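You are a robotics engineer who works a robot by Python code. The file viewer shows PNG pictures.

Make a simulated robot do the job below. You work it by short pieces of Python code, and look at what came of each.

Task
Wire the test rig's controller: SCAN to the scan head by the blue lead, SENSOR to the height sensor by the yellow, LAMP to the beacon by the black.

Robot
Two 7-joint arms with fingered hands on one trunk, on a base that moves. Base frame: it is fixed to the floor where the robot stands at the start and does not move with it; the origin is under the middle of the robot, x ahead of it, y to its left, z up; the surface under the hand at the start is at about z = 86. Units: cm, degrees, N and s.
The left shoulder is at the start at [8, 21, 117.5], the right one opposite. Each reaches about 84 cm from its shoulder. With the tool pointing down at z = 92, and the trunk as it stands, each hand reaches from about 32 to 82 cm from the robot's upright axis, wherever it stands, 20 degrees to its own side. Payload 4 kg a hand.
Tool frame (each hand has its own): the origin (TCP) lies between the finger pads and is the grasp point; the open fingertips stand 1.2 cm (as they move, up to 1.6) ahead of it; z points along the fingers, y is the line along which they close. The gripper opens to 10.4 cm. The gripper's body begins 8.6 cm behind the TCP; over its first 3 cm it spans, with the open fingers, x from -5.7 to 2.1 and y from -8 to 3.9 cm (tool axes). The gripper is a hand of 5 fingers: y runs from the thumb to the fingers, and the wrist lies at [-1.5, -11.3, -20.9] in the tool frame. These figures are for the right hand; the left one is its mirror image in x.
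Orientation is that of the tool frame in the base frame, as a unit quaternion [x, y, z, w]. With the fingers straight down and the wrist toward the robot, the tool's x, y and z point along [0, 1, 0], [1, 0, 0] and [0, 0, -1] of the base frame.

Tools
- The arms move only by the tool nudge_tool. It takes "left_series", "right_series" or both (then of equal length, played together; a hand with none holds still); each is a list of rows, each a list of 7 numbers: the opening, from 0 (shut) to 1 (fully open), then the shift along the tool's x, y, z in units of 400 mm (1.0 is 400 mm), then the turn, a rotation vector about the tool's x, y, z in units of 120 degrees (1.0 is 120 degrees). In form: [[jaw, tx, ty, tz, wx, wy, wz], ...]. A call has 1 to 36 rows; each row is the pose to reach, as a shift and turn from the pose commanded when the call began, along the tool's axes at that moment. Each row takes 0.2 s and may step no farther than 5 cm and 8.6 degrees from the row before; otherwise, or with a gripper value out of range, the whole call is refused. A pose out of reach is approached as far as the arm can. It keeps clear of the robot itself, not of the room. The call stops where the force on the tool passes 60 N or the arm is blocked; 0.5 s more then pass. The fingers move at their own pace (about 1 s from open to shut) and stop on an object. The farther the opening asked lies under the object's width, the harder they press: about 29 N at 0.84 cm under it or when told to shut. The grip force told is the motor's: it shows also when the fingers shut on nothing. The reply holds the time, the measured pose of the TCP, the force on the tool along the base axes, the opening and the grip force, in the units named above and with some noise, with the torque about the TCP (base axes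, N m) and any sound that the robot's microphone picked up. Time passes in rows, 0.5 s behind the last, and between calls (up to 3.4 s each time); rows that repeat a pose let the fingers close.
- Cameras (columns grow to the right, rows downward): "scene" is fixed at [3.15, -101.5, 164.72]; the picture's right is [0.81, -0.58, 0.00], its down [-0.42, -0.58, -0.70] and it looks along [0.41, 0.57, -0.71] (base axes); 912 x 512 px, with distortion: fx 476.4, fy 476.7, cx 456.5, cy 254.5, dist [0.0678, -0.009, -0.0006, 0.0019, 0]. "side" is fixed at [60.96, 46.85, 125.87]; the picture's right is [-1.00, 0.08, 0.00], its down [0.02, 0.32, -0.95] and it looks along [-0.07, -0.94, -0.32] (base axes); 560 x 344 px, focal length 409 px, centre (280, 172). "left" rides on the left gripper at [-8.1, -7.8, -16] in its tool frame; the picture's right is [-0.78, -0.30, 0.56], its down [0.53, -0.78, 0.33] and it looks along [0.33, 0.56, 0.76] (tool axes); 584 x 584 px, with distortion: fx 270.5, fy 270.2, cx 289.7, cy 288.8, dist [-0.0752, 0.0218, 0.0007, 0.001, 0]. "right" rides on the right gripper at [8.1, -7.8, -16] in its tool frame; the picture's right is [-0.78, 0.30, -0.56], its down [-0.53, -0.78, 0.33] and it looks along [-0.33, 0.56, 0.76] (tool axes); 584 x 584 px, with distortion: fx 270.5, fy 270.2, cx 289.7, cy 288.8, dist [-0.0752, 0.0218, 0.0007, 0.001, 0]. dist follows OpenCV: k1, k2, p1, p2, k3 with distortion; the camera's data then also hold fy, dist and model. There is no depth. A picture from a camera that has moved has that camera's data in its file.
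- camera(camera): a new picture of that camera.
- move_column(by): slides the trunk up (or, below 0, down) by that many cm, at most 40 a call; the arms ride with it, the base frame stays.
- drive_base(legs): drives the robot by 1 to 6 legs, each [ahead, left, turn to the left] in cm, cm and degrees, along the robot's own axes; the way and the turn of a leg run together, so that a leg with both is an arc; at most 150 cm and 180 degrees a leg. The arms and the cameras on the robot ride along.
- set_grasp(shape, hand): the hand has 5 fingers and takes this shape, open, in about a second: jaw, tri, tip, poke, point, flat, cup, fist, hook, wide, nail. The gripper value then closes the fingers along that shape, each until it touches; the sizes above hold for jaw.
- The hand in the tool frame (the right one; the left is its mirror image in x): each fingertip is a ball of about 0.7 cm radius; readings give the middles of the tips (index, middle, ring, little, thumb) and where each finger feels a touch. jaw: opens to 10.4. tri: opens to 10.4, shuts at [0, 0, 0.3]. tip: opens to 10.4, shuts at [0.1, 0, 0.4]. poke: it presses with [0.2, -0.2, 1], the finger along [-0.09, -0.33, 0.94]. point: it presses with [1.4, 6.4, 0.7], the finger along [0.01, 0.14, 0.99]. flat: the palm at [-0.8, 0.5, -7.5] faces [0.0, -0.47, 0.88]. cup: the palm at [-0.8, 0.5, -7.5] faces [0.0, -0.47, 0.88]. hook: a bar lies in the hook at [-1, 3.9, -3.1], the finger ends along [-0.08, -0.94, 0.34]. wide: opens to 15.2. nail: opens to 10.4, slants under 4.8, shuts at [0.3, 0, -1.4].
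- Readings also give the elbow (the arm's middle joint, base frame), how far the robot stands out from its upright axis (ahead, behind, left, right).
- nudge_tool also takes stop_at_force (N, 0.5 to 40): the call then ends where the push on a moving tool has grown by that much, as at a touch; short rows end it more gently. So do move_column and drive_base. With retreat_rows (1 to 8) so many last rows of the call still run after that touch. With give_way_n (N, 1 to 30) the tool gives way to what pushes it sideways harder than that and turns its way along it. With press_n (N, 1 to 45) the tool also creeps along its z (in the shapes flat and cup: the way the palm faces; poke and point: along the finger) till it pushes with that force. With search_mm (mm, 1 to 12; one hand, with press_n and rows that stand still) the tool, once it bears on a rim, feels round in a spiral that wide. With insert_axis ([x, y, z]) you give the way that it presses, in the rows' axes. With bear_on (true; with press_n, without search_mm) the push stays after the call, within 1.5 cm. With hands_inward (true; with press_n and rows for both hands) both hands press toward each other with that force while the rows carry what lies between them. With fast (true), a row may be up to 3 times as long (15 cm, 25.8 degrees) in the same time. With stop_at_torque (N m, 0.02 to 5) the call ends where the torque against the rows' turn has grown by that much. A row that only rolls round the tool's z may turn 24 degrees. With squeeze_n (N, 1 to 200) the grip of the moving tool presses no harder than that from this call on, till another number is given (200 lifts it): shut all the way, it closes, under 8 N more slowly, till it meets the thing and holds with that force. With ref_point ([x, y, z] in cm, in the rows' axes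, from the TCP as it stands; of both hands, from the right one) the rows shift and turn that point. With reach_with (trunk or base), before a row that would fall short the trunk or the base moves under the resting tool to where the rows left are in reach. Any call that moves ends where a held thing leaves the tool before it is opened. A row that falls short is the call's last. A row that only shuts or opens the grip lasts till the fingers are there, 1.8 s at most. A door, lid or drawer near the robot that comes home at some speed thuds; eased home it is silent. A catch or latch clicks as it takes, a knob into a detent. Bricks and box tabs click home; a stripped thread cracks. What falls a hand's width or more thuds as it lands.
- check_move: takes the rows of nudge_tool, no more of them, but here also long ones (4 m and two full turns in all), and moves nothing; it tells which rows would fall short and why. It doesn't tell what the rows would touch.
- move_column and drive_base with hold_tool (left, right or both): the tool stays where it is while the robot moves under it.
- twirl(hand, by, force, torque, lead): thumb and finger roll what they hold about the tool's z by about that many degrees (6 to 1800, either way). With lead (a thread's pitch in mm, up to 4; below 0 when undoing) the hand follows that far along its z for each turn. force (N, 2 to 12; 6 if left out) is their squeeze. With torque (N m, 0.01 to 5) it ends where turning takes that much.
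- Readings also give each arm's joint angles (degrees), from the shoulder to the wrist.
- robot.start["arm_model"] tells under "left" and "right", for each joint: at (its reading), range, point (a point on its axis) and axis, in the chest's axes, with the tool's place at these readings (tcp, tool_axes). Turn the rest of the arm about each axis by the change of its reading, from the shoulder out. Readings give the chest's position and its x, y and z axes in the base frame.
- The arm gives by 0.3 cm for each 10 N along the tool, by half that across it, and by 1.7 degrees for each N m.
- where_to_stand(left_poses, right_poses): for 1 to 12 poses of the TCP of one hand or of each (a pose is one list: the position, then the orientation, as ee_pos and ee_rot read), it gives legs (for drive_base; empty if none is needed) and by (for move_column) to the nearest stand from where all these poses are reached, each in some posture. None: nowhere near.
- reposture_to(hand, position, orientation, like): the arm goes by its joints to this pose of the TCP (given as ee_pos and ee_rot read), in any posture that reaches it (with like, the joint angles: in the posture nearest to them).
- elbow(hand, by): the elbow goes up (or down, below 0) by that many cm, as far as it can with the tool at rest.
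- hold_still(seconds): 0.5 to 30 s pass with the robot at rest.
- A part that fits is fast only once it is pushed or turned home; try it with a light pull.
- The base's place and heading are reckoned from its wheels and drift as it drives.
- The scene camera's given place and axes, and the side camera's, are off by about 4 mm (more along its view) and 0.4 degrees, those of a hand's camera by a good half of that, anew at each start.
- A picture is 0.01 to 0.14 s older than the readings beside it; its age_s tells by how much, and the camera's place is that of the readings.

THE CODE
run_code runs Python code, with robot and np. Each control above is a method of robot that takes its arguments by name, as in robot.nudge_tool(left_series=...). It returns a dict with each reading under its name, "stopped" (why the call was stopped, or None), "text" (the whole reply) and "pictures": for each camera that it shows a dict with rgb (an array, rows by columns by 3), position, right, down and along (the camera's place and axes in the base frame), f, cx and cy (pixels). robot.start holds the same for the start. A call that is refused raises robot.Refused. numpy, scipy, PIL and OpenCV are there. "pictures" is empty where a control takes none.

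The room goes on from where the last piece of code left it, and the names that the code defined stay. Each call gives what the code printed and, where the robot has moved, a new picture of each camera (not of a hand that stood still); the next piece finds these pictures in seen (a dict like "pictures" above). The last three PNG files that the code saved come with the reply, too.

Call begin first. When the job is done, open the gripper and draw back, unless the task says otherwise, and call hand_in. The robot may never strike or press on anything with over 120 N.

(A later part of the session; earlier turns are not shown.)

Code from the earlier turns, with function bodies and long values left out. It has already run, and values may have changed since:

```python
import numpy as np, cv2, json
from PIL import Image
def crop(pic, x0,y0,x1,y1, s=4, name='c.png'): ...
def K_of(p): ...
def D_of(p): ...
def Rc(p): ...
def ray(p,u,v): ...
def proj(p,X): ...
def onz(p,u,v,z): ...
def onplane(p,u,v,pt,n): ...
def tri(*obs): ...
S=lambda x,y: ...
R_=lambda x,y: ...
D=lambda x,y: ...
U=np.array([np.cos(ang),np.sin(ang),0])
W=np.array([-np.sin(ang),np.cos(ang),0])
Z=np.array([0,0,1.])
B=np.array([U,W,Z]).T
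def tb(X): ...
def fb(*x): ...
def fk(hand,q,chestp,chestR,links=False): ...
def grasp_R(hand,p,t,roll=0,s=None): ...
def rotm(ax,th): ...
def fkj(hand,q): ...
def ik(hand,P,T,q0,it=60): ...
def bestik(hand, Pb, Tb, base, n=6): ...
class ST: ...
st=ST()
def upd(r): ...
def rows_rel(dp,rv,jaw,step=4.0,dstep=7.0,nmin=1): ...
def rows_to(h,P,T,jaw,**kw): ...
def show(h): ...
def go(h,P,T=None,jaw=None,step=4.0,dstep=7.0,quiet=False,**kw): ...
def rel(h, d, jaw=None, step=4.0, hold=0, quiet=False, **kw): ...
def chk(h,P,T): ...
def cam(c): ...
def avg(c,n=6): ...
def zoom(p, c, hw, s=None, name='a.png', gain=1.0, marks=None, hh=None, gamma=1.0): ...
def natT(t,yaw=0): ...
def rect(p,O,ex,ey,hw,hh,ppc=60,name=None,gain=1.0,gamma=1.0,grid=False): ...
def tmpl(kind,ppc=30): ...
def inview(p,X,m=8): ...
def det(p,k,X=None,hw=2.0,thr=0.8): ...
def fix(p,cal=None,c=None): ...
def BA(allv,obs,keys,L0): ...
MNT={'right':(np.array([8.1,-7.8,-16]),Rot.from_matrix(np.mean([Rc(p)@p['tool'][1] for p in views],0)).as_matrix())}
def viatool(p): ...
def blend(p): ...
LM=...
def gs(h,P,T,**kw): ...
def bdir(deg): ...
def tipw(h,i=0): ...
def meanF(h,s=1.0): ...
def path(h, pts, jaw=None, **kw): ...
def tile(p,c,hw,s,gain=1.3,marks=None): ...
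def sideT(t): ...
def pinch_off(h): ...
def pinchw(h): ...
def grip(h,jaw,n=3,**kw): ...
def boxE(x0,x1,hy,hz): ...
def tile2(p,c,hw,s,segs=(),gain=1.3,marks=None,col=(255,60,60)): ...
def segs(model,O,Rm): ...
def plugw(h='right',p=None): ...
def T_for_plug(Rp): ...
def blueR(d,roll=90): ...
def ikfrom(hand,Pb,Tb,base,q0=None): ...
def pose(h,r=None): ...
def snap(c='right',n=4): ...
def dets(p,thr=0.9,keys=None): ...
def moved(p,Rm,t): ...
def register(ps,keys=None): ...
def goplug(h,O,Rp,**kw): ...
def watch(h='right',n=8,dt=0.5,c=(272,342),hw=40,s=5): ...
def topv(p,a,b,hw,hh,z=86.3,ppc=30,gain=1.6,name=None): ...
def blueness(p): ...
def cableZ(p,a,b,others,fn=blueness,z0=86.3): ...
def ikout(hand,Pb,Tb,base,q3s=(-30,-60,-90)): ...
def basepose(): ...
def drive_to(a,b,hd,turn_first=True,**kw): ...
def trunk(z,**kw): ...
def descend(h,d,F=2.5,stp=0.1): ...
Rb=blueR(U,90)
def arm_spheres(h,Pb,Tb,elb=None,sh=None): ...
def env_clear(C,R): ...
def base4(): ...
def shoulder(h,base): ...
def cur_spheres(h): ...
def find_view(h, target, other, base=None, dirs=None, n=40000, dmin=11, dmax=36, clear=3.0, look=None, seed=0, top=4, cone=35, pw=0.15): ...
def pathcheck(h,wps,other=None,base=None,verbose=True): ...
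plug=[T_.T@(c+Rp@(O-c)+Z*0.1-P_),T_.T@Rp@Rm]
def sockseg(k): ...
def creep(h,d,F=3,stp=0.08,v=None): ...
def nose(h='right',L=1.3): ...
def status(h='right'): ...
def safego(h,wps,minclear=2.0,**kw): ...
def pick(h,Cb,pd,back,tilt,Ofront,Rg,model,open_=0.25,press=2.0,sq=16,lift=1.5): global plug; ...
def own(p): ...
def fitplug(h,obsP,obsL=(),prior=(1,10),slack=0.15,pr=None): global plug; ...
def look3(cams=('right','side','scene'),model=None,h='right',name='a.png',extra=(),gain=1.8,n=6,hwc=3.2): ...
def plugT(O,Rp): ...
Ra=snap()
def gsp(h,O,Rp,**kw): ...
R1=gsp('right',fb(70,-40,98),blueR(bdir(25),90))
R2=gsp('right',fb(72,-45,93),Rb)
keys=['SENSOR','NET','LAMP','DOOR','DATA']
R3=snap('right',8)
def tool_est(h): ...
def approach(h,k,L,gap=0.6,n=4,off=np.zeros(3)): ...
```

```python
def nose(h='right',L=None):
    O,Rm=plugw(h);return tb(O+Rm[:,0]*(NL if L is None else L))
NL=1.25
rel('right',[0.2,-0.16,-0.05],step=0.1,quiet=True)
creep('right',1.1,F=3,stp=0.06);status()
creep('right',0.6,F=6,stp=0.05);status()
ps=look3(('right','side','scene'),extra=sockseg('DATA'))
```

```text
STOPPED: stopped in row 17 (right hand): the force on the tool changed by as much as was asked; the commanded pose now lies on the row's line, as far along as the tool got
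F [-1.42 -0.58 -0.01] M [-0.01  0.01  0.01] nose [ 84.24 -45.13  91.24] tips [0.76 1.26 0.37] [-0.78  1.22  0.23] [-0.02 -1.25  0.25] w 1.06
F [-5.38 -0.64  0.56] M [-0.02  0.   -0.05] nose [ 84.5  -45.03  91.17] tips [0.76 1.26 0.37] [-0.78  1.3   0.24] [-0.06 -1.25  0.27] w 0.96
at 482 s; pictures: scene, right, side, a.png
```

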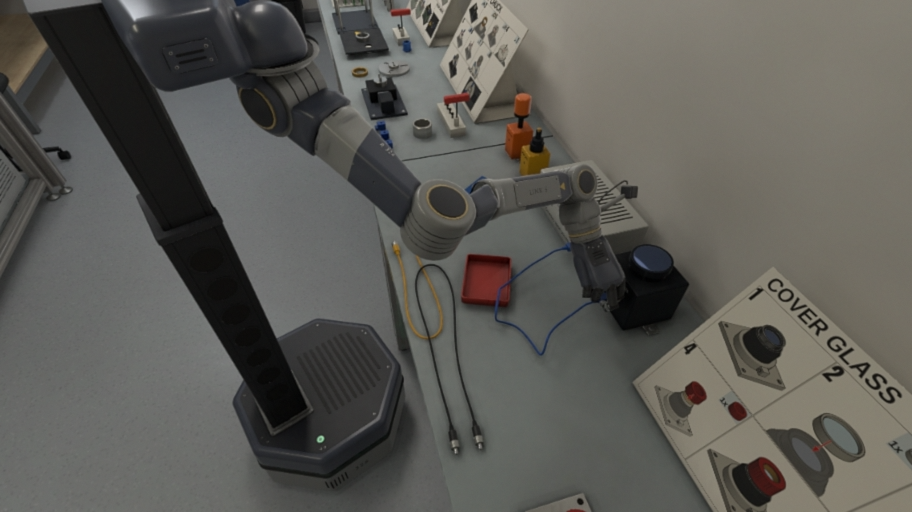

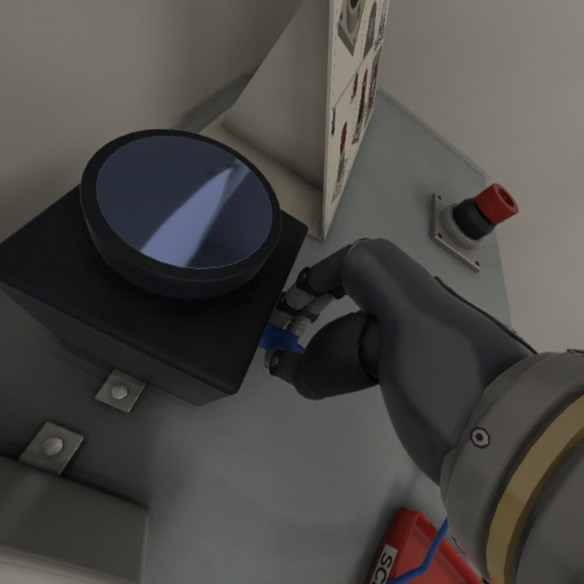

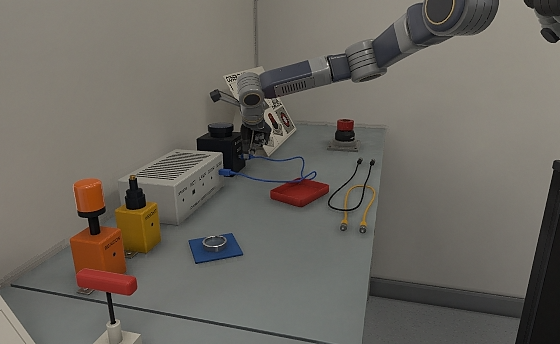

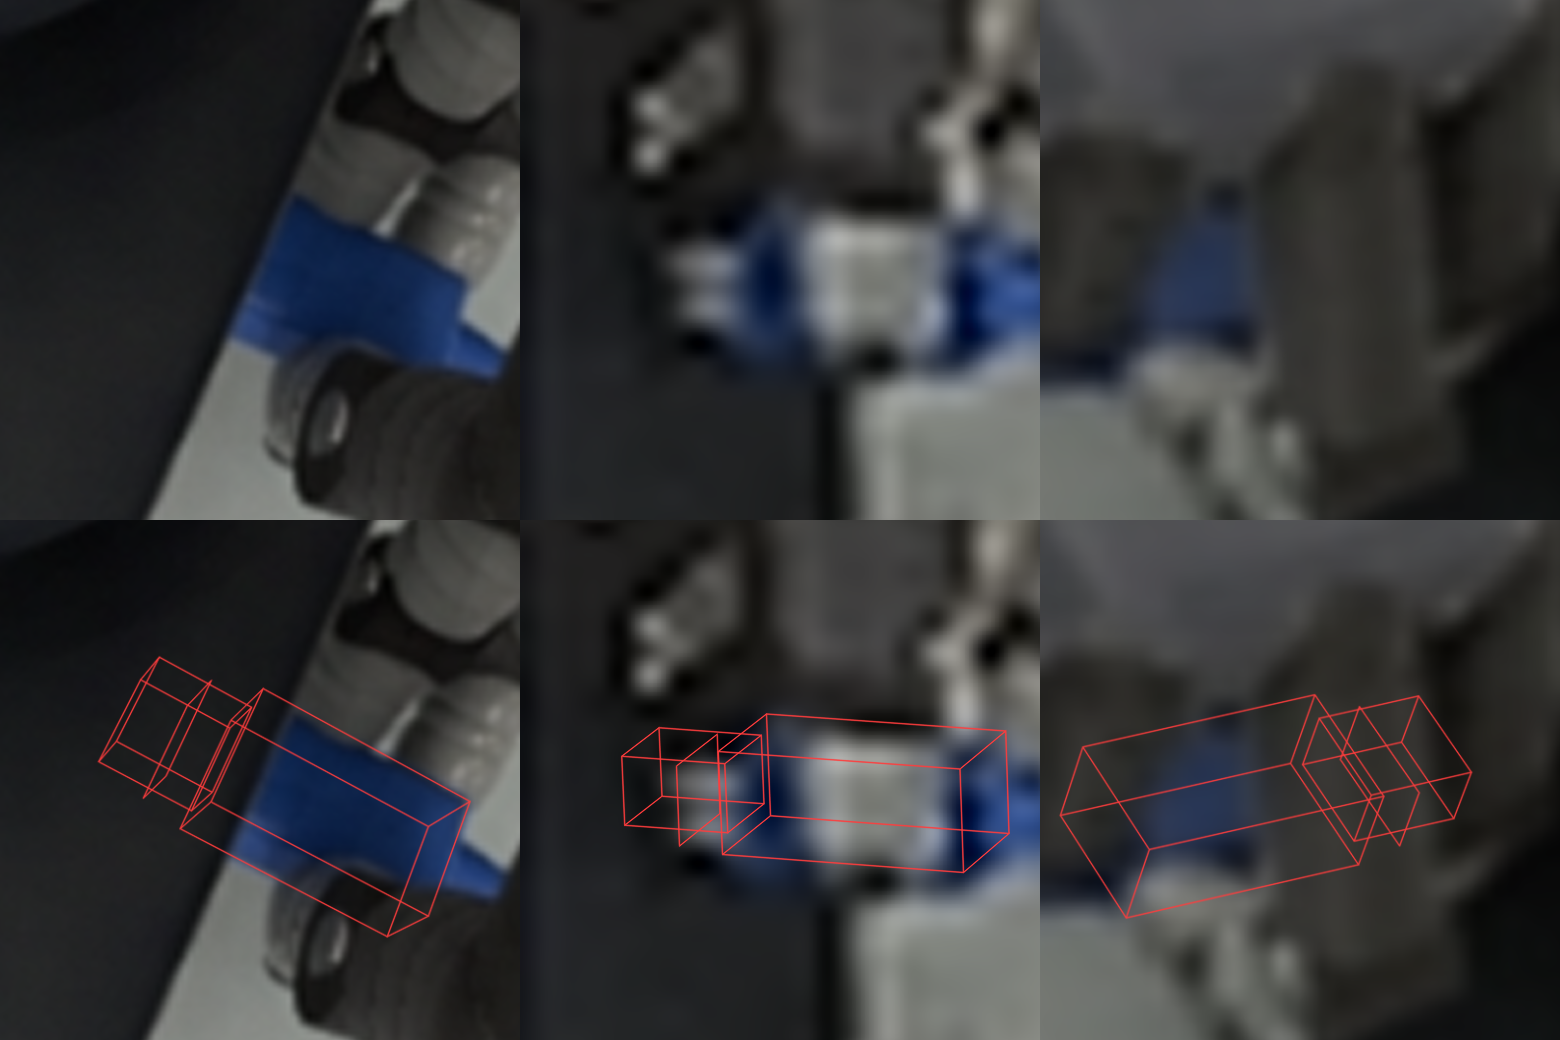

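```python
def pushhome(h,Fmax=18,stp=0.3,nmax=6):
    snapd=False
    for k in range(nmax):
        r=creep(h,stp,F=9,stp=0.05);snapd|='heard' in r['text'];status(h);snapd|='heard' in st.r['text']
        F=tb(st.r[h+'_mean force'])
        if -F[0]>Fmax or (snapd and -F[0]>13): break
    return snapd
print(pushhome('right'))
ps=look3(('right','side'),extra=sockseg('DATA'))
```

```text
F [-8.94 -0.5   0.58] M [-0.03  0.03  0.02] nose [ 84.69 -45.29  91.07] tips [0.76 1.26 0.37] [-0.78  1.3   0.24] [-0.06 -1.25  0.27] w 0.98
F [-11.56  -0.12   0.73] M [-0.01  0.03  0.  ] nose [ 84.87 -45.3   91.2 ] tips [0.76 1.26 0.37] [-0.88  1.26  0.3 ] [-0.06 -1.25  0.27] w 0.96
F [-15.98   0.54   1.21] M [0.01 0.07 0.  ] nose [ 84.94 -45.23  91.14] tips [0.89 1.11 0.38] [-0.88  1.26  0.3 ] [-0.06 -1.25  0.27] w 0.98
>> heard: snap
F [-15.53   0.59   1.7 ] M [-0.02  0.06  0.  ] nose [ 85.22 -45.1   91.18] tips [0.89 1.11 0.38] [-0.92  1.22  0.27] [-0.01 -1.31  0.36] w 0.97
True
at 491 s; pictures: scene, right, side, a.png
```

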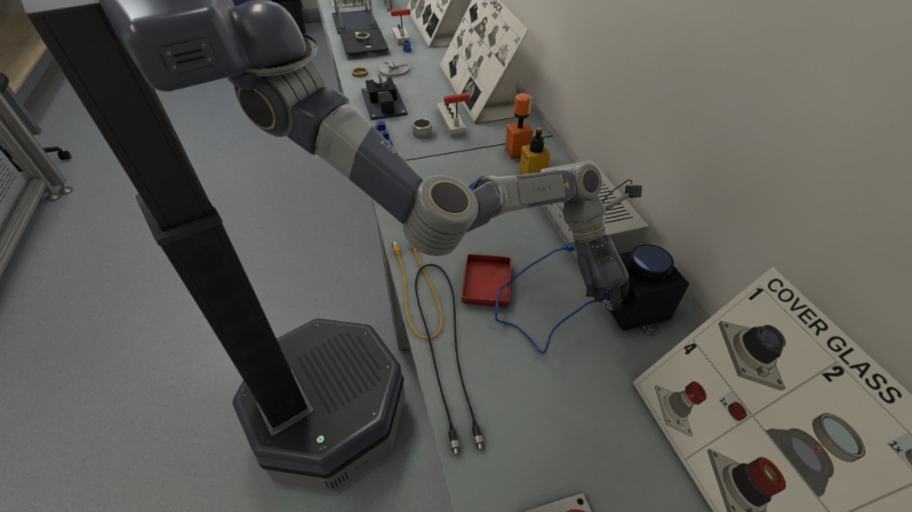

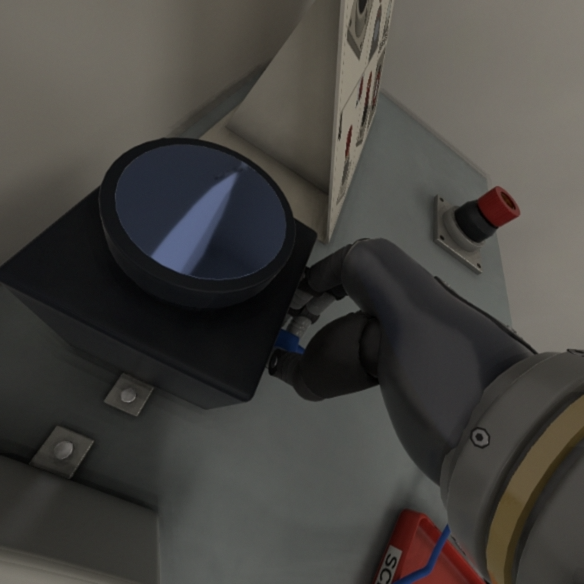

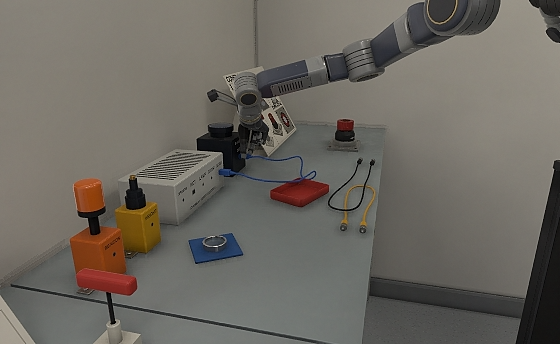

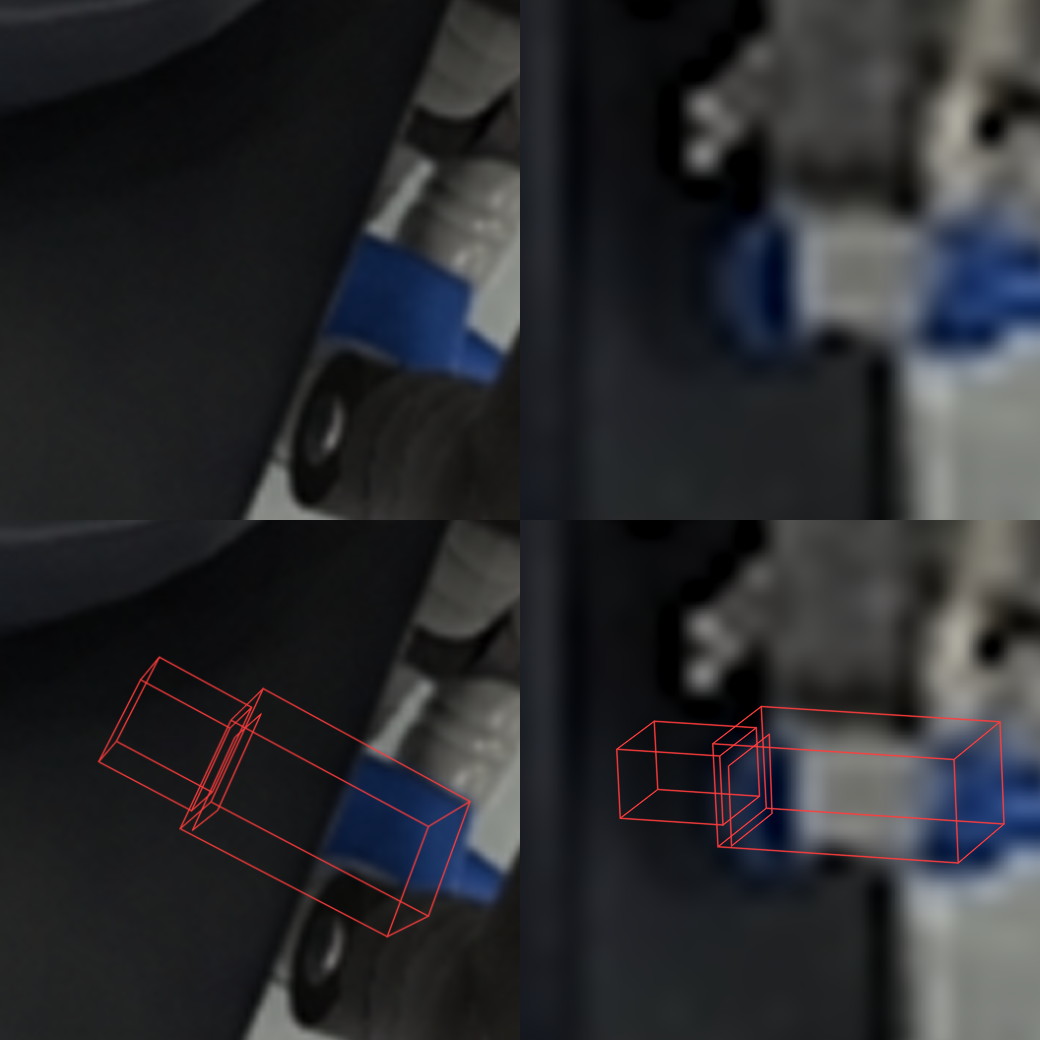

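```python
def pulltest(h,pull=2.5):
    for k in range(8):
        F=tb(st.r[h+'_mean force'])[0]
        if F>pull-0.7: break
        creep(h,min(0.4,max(0.08,(pull-F)/26)),F=20,stp=0.04,v=-U);status(h)
    F=tb(st.r[h+'_mean force'])[0]
    if F>1: creep(h,F/22,F=12,stp=0.04);status(h)
def release(h,jaw=0.27):
    grip(h,jaw,n=5);rel(h,[-0.6,0,3.5],step=0.4,stop_at_force=4,quiet=True);rel(h,[-4,0,5],step=1.5)
pulltest('right');release('right')
p=gs('right',fb(75,-50,96),grasp_R('right',U,0))
print(tb(p['position']));topv(p,82,-45,4,4,z=91.68,ppc=100,name='b.png',gain=2.6);
```

```text
F [-9.61  0.89  1.08] M [-0.03  0.04  0.03] nose [ 85.16 -45.07  91.19] tips [0.89 1.11 0.38] [-0.92  1.22  0.27] [ 0.04 -1.37  0.3 ] w 0.97
F [-2.45  0.88 -0.23] M [-0.01  0.02  0.  ] nose [ 85.12 -44.95  91.25] tips [0.83 1.19 0.42] [-0.92  1.22  0.27] [ 0.11 -1.3   0.38] w 1.04
F [0.61 2.56 0.93] M [-0.01 -0.    0.06] nose [ 85.1  -44.99  91.25] tips [0.83 1.19 0.42] [-0.92  1.22  0.27] [ 0.11 -1.3   0.38] w 1.01
F [2.89 2.26 0.76] M [0.   0.02 0.  ] nose [ 85.08 -44.99  91.24] tips [0.83 1.19 0.42] [-0.92  1.22  0.27] [-0.02 -1.3   0.29] w 1.01
F [1.98 1.48 1.58] M [-0.   -0.02 -0.03] nose [ 85.18 -45.12  91.12] tips [0.83 1.19 0.42] [-0.92  1.22  0.27] [-0.02 -1.3   0.29] w 1.07
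w 2.79 g 0.1 tips [0.89, 2.2, 0.4] [-0.69, 2.16, 0.37] [-0.02, -2.23, 0.32] touch None F [0.75 0.21 0.2 ]
right bench [ 77.21 -45.16 100.07] F [ 0.43 -0.91  0.2 ] w 2.79 g 0.1 q [76.5, 74.1, -90.6, 79.6, 37.3, -92.6, 115.6] elb [ 44.83 -47.96 121.63]
right bench [ 74.9  -49.94  95.89] F [ 1.13 -1.09  0.3 ] w 2.79 g 0.1 q [76.5, 72.6, -93.9, 68.8, 39.2, -90.8, 107.1] elb [ 44.7  -47.8  121.34]
[ 82.75 -42.36 111.75]
at 509 s; pictures: scene, right, side, b.png
```

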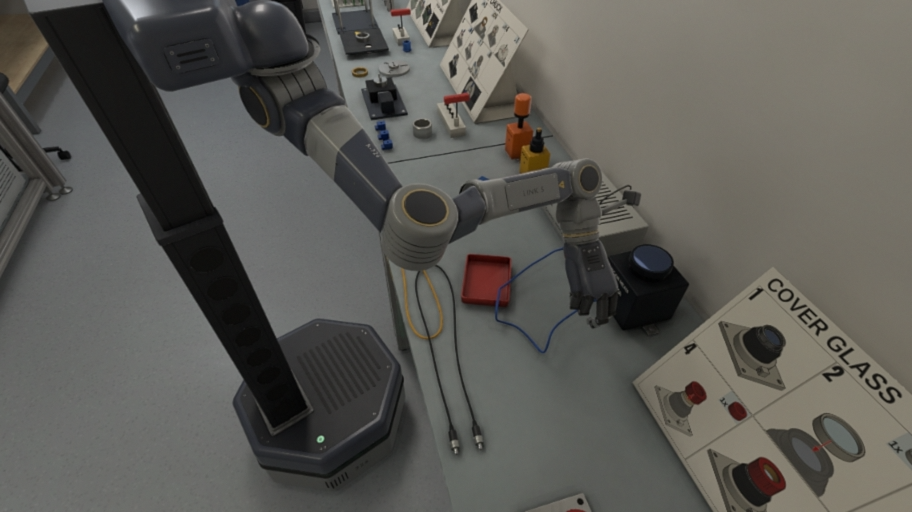

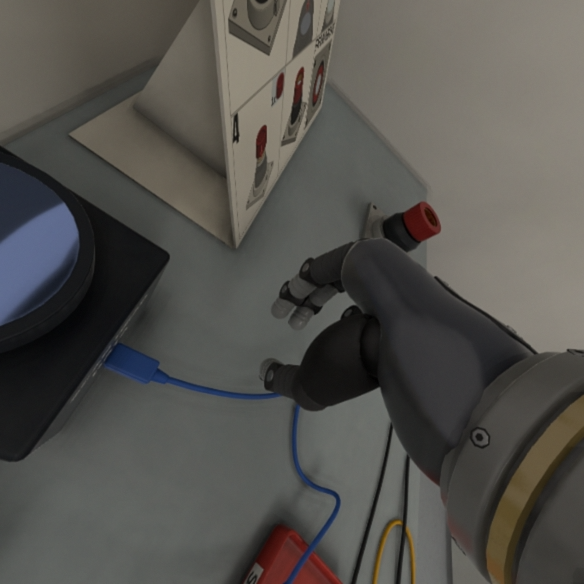

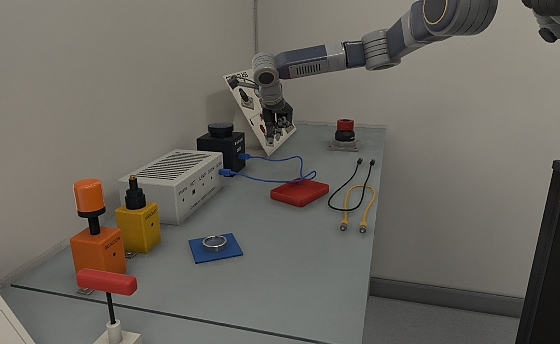

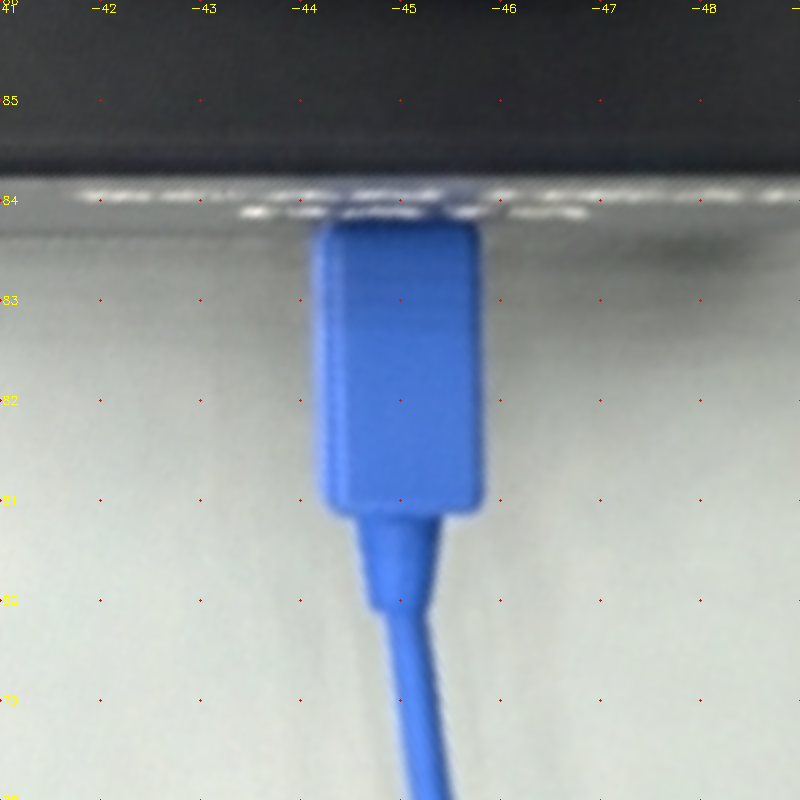

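```python
safego('right',[(fb(72,-45,106),grasp_R('right',bdir(20),0)),(fb(70,-25,110),grasp_R('right',bdir(90),0))])
drive_to(-6,0,10,turn_first=False);trunk(120)
Ra=snap();Y1=gs('right',fb(50,-21.5,92),grasp_R('right',W,5));register([Ra,Y1],keys=['SENSOR','NET','LAMP','DOOR','HEIGHT','BEACON'])
Y1=snap(n=6);topv(Y1,47,-15,5,5,z=86.78,ppc=90,name='a.png',gain=1.5);show('left')
```

```text
right bench [ 70.09 -25.14 110.44] F [ 0.21 -0.88 -0.6 ] w 2.79 g 0.0 q [86.3, 84.7, -85.8, 117.0, 58.1, -72.5, 53.3] elb [ 40.85 -50.89 127.9 ]
   err 0.47 cm 0.2 deg
right bench [ 70.09 -25.14 110.44] F [ 0.21 -0.88 -0.6 ] w 2.79 g 0.0 q [86.3, 84.7, -85.8, 117.0, 58.1, -72.5, 53.3] elb [ 40.85 -50.89 127.9 ]
base [-5.21 -0.02  9.63] chest z 130.88
chest z 120.06
right bench [ 50.21 -21.3   91.92] F [ 0.54 -0.34  0.3 ] w 2.79 g 0.1 q [72.6, 74.3, -94.0, 104.5, 49.9, -60.6, 50.2] elb [ 17.54 -45.99 111.86]
reg [-0.14  0.19  0.39 -0.08] rms 0.3304569139979143 [['SENSOR', 'NET', 'LAMP', 'DOOR'], ['SENSOR', 'NET', 'LAMP', 'DOOR', 'HEIGHT']]
left bench [ 19.52  43.9  115.41] F [0.43 0.89 0.5 ] w 1.22 g 0.0 q [94.7, 79.9, -36.3, 115.6, 91.8, -107.7, 16.0] elb [ -8.87  50.01 113.05]
at 519 s; pictures: scene, right, left, side, a.png
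```

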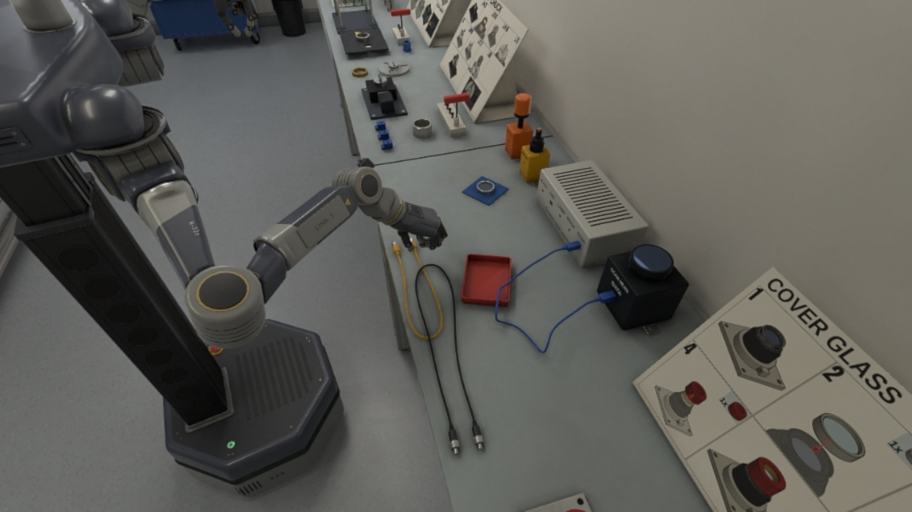

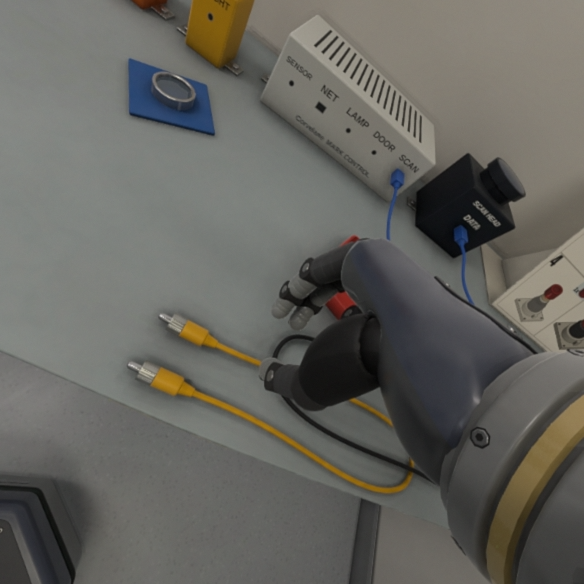

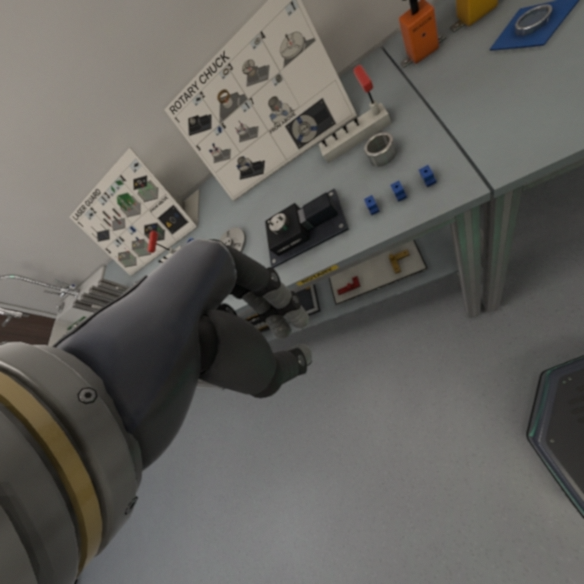

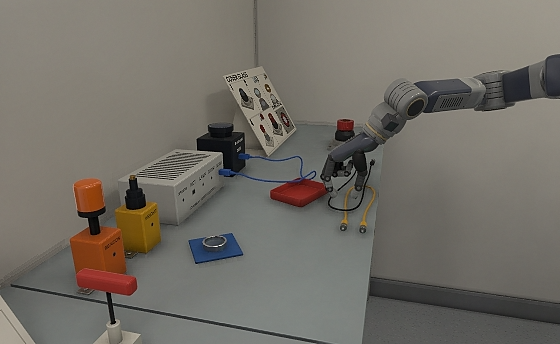

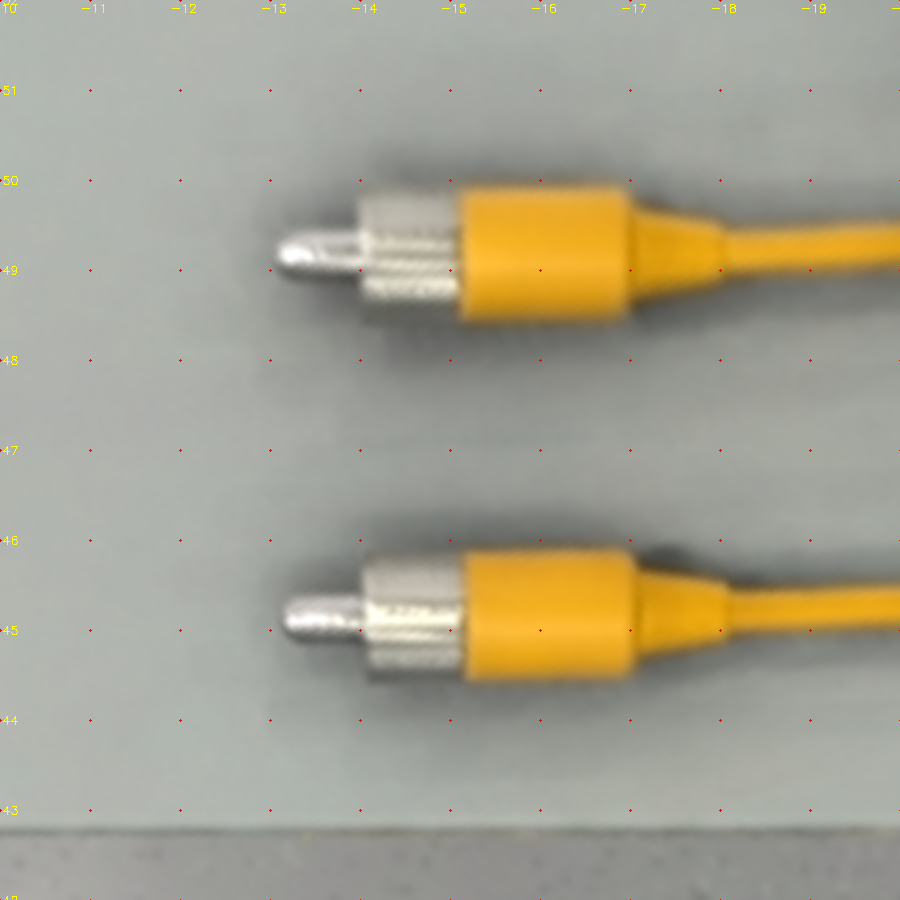

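```python
import inspect
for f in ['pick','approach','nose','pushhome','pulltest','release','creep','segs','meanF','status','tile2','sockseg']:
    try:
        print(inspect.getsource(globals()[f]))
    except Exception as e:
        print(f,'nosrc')
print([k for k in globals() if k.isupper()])
p=snap('right',4)
Image.fromarray(p['rgb'].astype(np.uint8)).save('a.png')
topv(p,47.5,-16,8,6,z=86.78,ppc=60,name='b.png')
q=snap('scene',4);Image.fromarray(q['rgb'].astype(np.uint8)).save('c.png')
```

```text
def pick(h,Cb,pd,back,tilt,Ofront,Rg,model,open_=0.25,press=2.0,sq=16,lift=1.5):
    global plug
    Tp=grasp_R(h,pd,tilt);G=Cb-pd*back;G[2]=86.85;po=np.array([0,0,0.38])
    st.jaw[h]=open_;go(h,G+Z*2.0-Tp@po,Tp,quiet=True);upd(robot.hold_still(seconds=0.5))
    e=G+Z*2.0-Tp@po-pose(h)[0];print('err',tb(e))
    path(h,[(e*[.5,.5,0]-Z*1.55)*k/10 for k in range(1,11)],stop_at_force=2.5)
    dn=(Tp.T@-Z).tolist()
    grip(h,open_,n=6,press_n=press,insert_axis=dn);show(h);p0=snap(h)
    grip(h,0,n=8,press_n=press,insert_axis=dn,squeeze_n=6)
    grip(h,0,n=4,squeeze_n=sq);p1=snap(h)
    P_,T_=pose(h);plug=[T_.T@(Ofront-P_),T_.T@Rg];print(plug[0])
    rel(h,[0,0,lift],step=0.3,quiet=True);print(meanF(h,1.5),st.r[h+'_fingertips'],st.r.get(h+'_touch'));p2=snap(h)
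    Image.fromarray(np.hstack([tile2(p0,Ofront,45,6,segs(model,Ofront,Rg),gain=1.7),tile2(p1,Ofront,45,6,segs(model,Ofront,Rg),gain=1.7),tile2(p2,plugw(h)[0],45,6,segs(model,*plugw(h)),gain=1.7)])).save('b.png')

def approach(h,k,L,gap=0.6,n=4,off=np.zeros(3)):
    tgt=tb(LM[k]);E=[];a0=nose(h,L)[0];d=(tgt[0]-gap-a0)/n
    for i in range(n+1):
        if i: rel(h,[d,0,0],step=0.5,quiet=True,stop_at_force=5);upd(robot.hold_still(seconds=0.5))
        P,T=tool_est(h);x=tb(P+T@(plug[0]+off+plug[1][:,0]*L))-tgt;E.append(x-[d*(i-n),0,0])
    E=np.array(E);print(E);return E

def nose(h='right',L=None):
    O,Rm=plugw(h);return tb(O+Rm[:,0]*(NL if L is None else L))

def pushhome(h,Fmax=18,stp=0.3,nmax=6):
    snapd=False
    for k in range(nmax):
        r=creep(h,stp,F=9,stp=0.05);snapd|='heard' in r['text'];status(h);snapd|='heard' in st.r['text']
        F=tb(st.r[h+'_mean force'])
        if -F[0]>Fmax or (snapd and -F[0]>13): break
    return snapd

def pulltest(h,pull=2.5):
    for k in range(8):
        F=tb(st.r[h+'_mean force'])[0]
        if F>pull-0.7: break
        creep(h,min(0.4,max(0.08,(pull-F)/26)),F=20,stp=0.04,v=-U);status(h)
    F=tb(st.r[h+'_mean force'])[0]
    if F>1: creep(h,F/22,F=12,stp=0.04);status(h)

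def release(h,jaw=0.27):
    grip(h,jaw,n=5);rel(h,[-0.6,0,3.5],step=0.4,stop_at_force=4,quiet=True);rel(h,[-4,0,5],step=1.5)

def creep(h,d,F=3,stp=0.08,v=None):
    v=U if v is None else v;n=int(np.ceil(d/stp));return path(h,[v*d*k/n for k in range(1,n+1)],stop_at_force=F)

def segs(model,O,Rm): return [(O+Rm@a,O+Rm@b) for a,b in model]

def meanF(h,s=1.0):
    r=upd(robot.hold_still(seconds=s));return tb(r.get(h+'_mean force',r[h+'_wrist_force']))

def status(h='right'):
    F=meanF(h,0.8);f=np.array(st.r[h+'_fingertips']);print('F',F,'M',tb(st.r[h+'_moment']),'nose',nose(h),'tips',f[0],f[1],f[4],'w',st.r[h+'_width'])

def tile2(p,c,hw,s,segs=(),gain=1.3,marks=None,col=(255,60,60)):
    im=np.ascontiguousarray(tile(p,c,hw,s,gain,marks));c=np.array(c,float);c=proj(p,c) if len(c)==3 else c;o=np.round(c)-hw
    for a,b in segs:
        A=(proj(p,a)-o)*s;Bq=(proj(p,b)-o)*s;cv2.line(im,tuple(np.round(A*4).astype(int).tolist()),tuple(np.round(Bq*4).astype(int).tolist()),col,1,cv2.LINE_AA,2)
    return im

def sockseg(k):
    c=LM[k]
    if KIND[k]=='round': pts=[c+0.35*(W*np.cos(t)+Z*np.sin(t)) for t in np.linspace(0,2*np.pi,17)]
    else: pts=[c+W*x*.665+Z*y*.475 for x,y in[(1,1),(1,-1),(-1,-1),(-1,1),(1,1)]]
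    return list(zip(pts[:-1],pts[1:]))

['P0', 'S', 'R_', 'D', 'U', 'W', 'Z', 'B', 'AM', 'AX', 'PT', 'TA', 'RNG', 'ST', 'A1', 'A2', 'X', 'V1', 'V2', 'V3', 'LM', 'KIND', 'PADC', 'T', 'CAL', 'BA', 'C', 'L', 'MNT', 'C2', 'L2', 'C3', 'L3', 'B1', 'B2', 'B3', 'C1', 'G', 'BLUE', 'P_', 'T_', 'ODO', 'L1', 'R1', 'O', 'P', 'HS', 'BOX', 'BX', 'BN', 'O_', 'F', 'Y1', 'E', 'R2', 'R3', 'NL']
at 519 s; pictures: a.png, b.png, c.png
```

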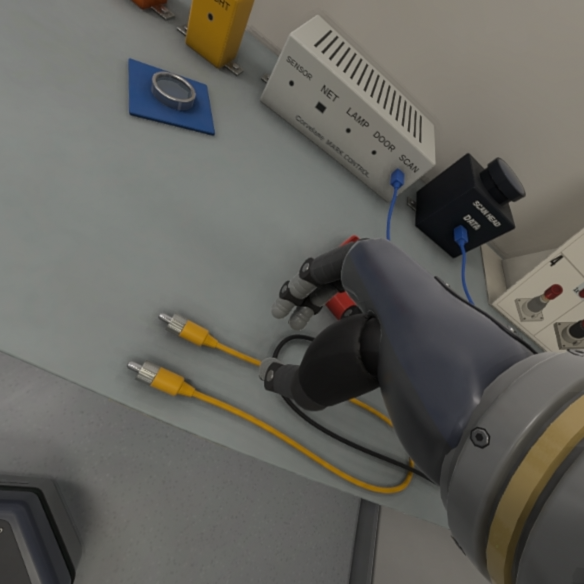

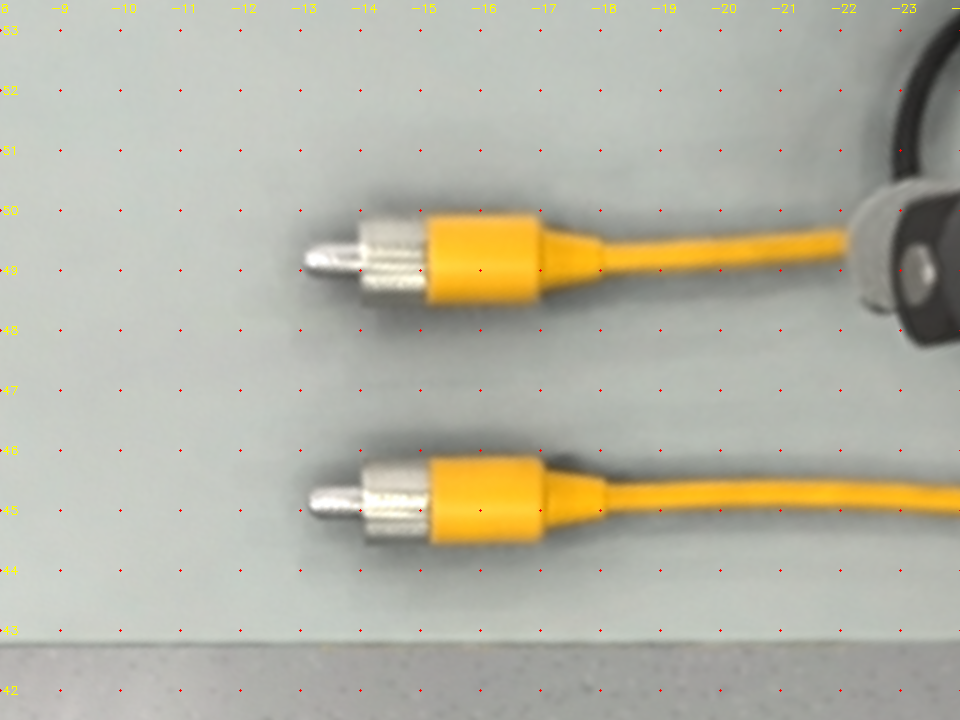

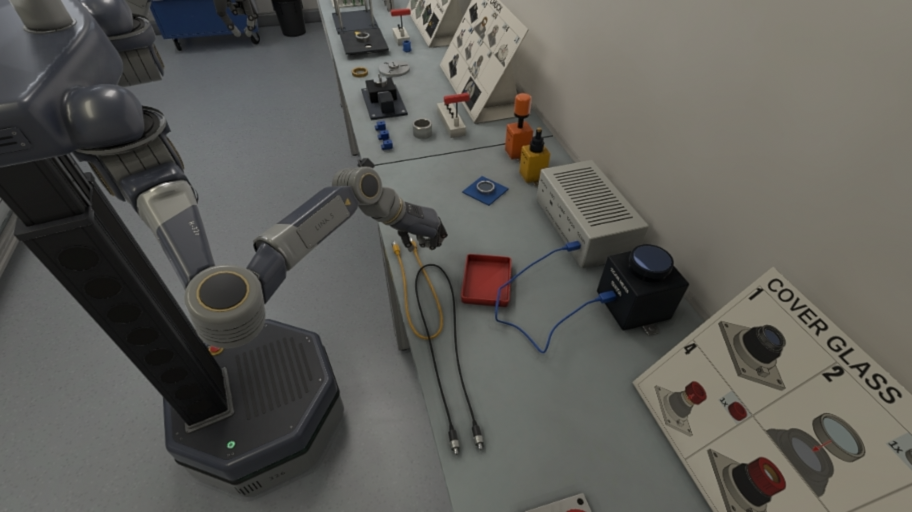

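```python
print(st.r['right_fingertips'],st.r['right_width'])
def cylsegs(x0,x1,r0,r1,O,Rm,p):
    ax=Rm[:,0];v=p['position']-O;s=np.cross(ax,v);s/=np.linalg.norm(s);out=[]
    for sg in(1,-1): out.append((O+ax*x0+s*sg*r0,O+ax*x1+s*sg*r1))
    for x,r in((x0,r0),(x1,r1)):
        pts=[O+ax*x+r*(Rm[:,1]*np.cos(t)+Rm[:,2]*np.sin(t)) for t in np.linspace(0,2*np.pi,17)];out+=list(zip(pts[:-1],pts[1:]))
    return out
def RND(O,Rm,p): return cylsegs(0.95,0,.25,.25,O,Rm,p)[:2]+[(O+Rm[:,0]*.95-Rm[:,1]*.1,O+Rm[:,0]*.95+Rm[:,1]*.1),(O+Rm[:,0]*.95-Rm[:,2]*.1,O+Rm[:,0]*.95+Rm[:,2]*.1)]+cylsegs(0,-1.1,.625,.625,O,Rm,p)[:18]+cylsegs(-1.1,-3,.725,.725,O,Rm,p)
NL=0.95
def pickr(h,Of,pd,back,tilt,model=RND,open_=0.23,press=2.0,sq=16,lift=1.0,zg=86.85):
    global plug
    Rg=blueR(pd,90);Tp=grasp_R(h,pd,tilt);G=Of-pd*back;G[2]=zg;po=np.array([0,0,0.38])
    st.jaw[h]=open_;go(h,G+Z*2.0-Tp@po,Tp,quiet=True);upd(robot.hold_still(seconds=0.5))
    e=G+Z*2.0-Tp@po-pose(h)[0];print('err',tb(e))
    path(h,[(e*[.5,.5,0]-Z*1.55)*k/10 for k in range(1,11)],stop_at_force=2.5)
    dn=(Tp.T@-Z).tolist()
    grip(h,open_,n=6,press_n=press,insert_axis=dn);show(h);p0=snap(h)
    grip(h,0,n=8,press_n=press,insert_axis=dn,squeeze_n=6)
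    grip(h,0,n=4,squeeze_n=sq);p1=snap(h)
    P_,T_=pose(h);plug=[T_.T@(Of-P_),T_.T@Rg];print(plug[0])
    rel(h,[0,0,lift],step=0.3,quiet=True);print(meanF(h,1.5),st.r[h+'_fingertips'],st.r.get(h+'_touch'));p2=snap(h)
    Image.fromarray(np.hstack([tile2(p0,Of,45,6,model(Of,Rg,p0),gain=1.5),tile2(p1,Of,45,6,model(Of,Rg,p1),gain=1.5),tile2(p2,plugw(h)[0],45,6,model(*plugw(h),p2),gain=1.5)])).save('b.png')
Y2=fb(45.17,-14.05,86.78)
Tp=grasp_R('right',W,7)
print(chk('right',fb(45.17,-15.9,87.2),Tp) if 0 else '')
for Pb in [(45.17,-15.9,87.2),(48,0,88),(50,12,87.2)]:
    print(ikfrom('right',np.array(Pb),B.T@Tp,base4())[:3])
st.jaw['right']=0.23
p=gs('right',fb(45.17,-15.9,90.5),Tp)
topv(p,47.5,-15,6,5,z=86.78,ppc=60,name='b.png')
Image.fromarray(tile2(p,Y2,60,5,RND(Y2,blueR(W,90),p))).save('c.png')
```

```text
[[0.89, 2.2, 0.4], [-0.69, 2.16, 0.37], [-2.51, -0.67, -5.57], [-3.6, -0.79, -6.23], [-0.02, -2.23, 0.32]] 2.79

(array([  73.,   62., -101.,  111.,   34.,  -64.,   59.]), np.float64(0.0), 34)
(array([ 36.,  63., -92.,  98.,  30., -76.,  78.]), np.float64(0.0), 39)
(array([ 10.,  66., -85.,  77.,  30., -75.,  83.]), np.float64(0.0), 40)
right bench [ 45.14 -15.89  90.56] F [-0.41 -0.04  1.3 ] w 2.53 g 0.0 q [71.8, 68.6, -98.5, 115.2, 38.4, -66.3, 63.0] elb [ 17.33 -45.09 109.43]
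at 520 s; pictures: scene, right, side, b.png, c.png
```

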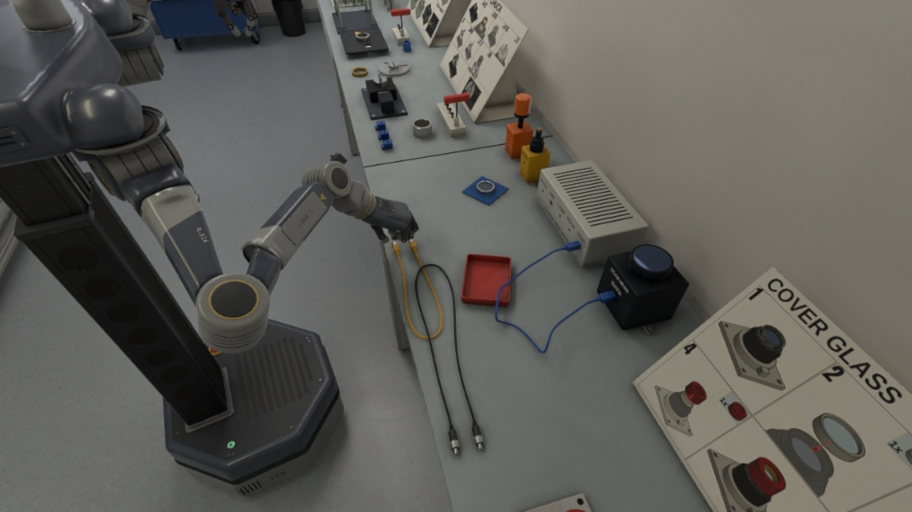

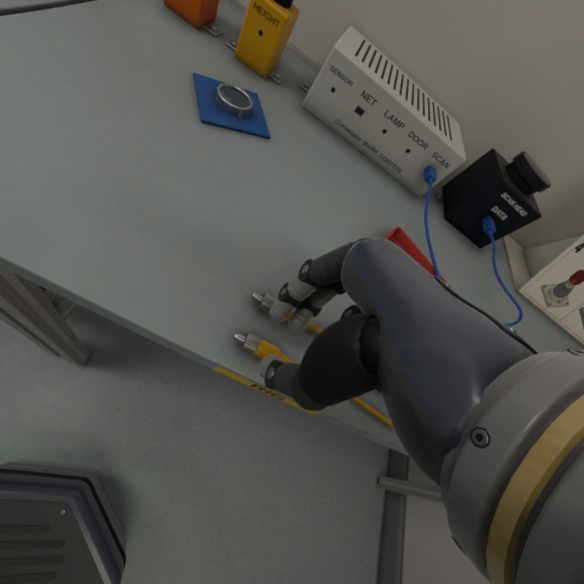

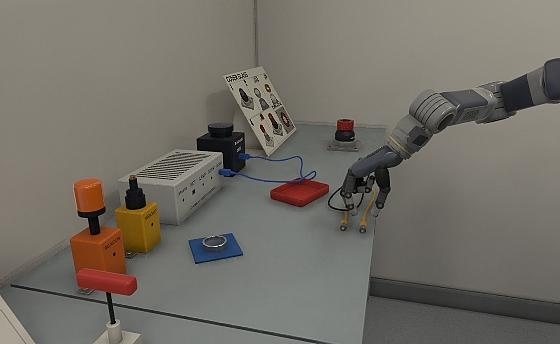

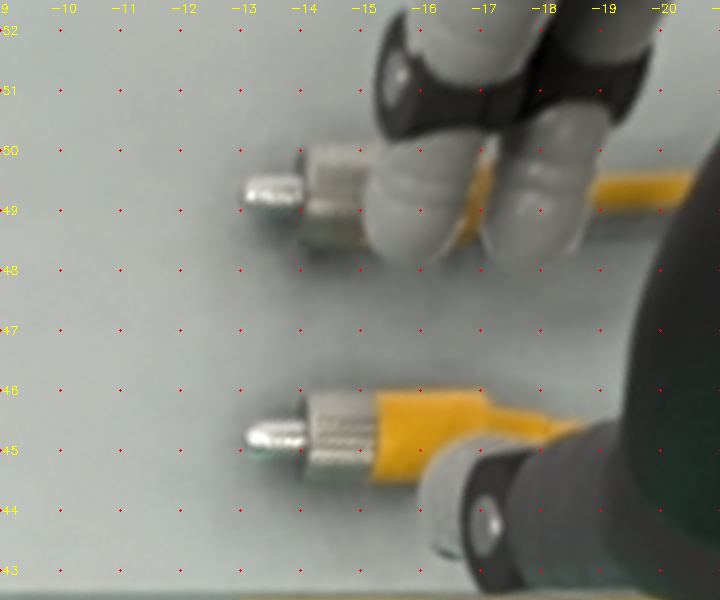

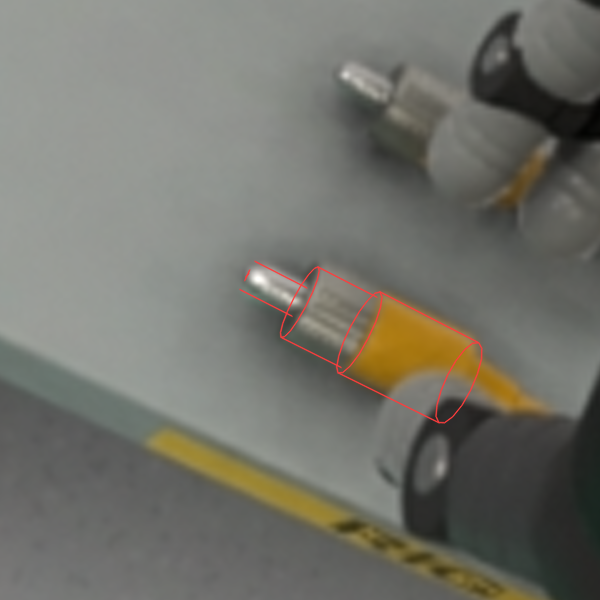

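```python
Y2=fb(45.22,-14.1,86.78)
pickr('right',Y2,W,2.0,7,open_=0.21)
```

```text
err [ 0.07 -0.08  0.19]
w 2.05 g 0.0 tips [0.92, 1.83, 0.41] [-0.9, 1.71, 0.43] [0.07, -1.9, 0.3] touch [None, [-1.32, 1.44, 1.19], None, None, None] F [-0.14  0.04  0.43]
right bench [ 45.1  -16.03  87.34] F [ 1.02 -0.17  2.  ] w 2.05 g 0.0 q [73.4, 65.7, -103.0, 112.4, 34.8, -61.8, 62.0] elb [ 16.54 -44.82 108.  ]
w 0.62 g 6.4 tips [0.9, 0.98, 0.3] [-0.97, 1.03, 0.46] [0.01, -1.23, 0.31] touch [[0.78, 0.55, 0.56], [-0.72, 0.53, 0.47], None, None, [-0.01, -0.69, 0.53]] F [-0.11 -0.17  1.77]
w 0.52 g 15.9 tips [0.93, 0.94, 0.46] [-0.92, 1.05, 0.3] [-0.03, -1.05, 0.29] touch [[0.78, 0.46, 0.5], [-0.85, 0.55, 0.54], None, None, [0.1, -0.71, 0.56]] F [-0.3   0.27  2.83]
[1.82 0.18 0.85]
[-0.11 -0.04 -0.16] [[0.95, 0.99, 0.45], [-0.92, 1.05, 0.3], [-2.51, -0.38, -6.6], [-3.68, -0.63, -7.07], [-0.03, -1.05, 0.29]] [[0.94, 0.5, 0.53], [-0.91, 0.47, 0.51], None, None, [-0.05, -0.71, 0.44]]
at 532 s; pictures: scene, right, side, b.png
```

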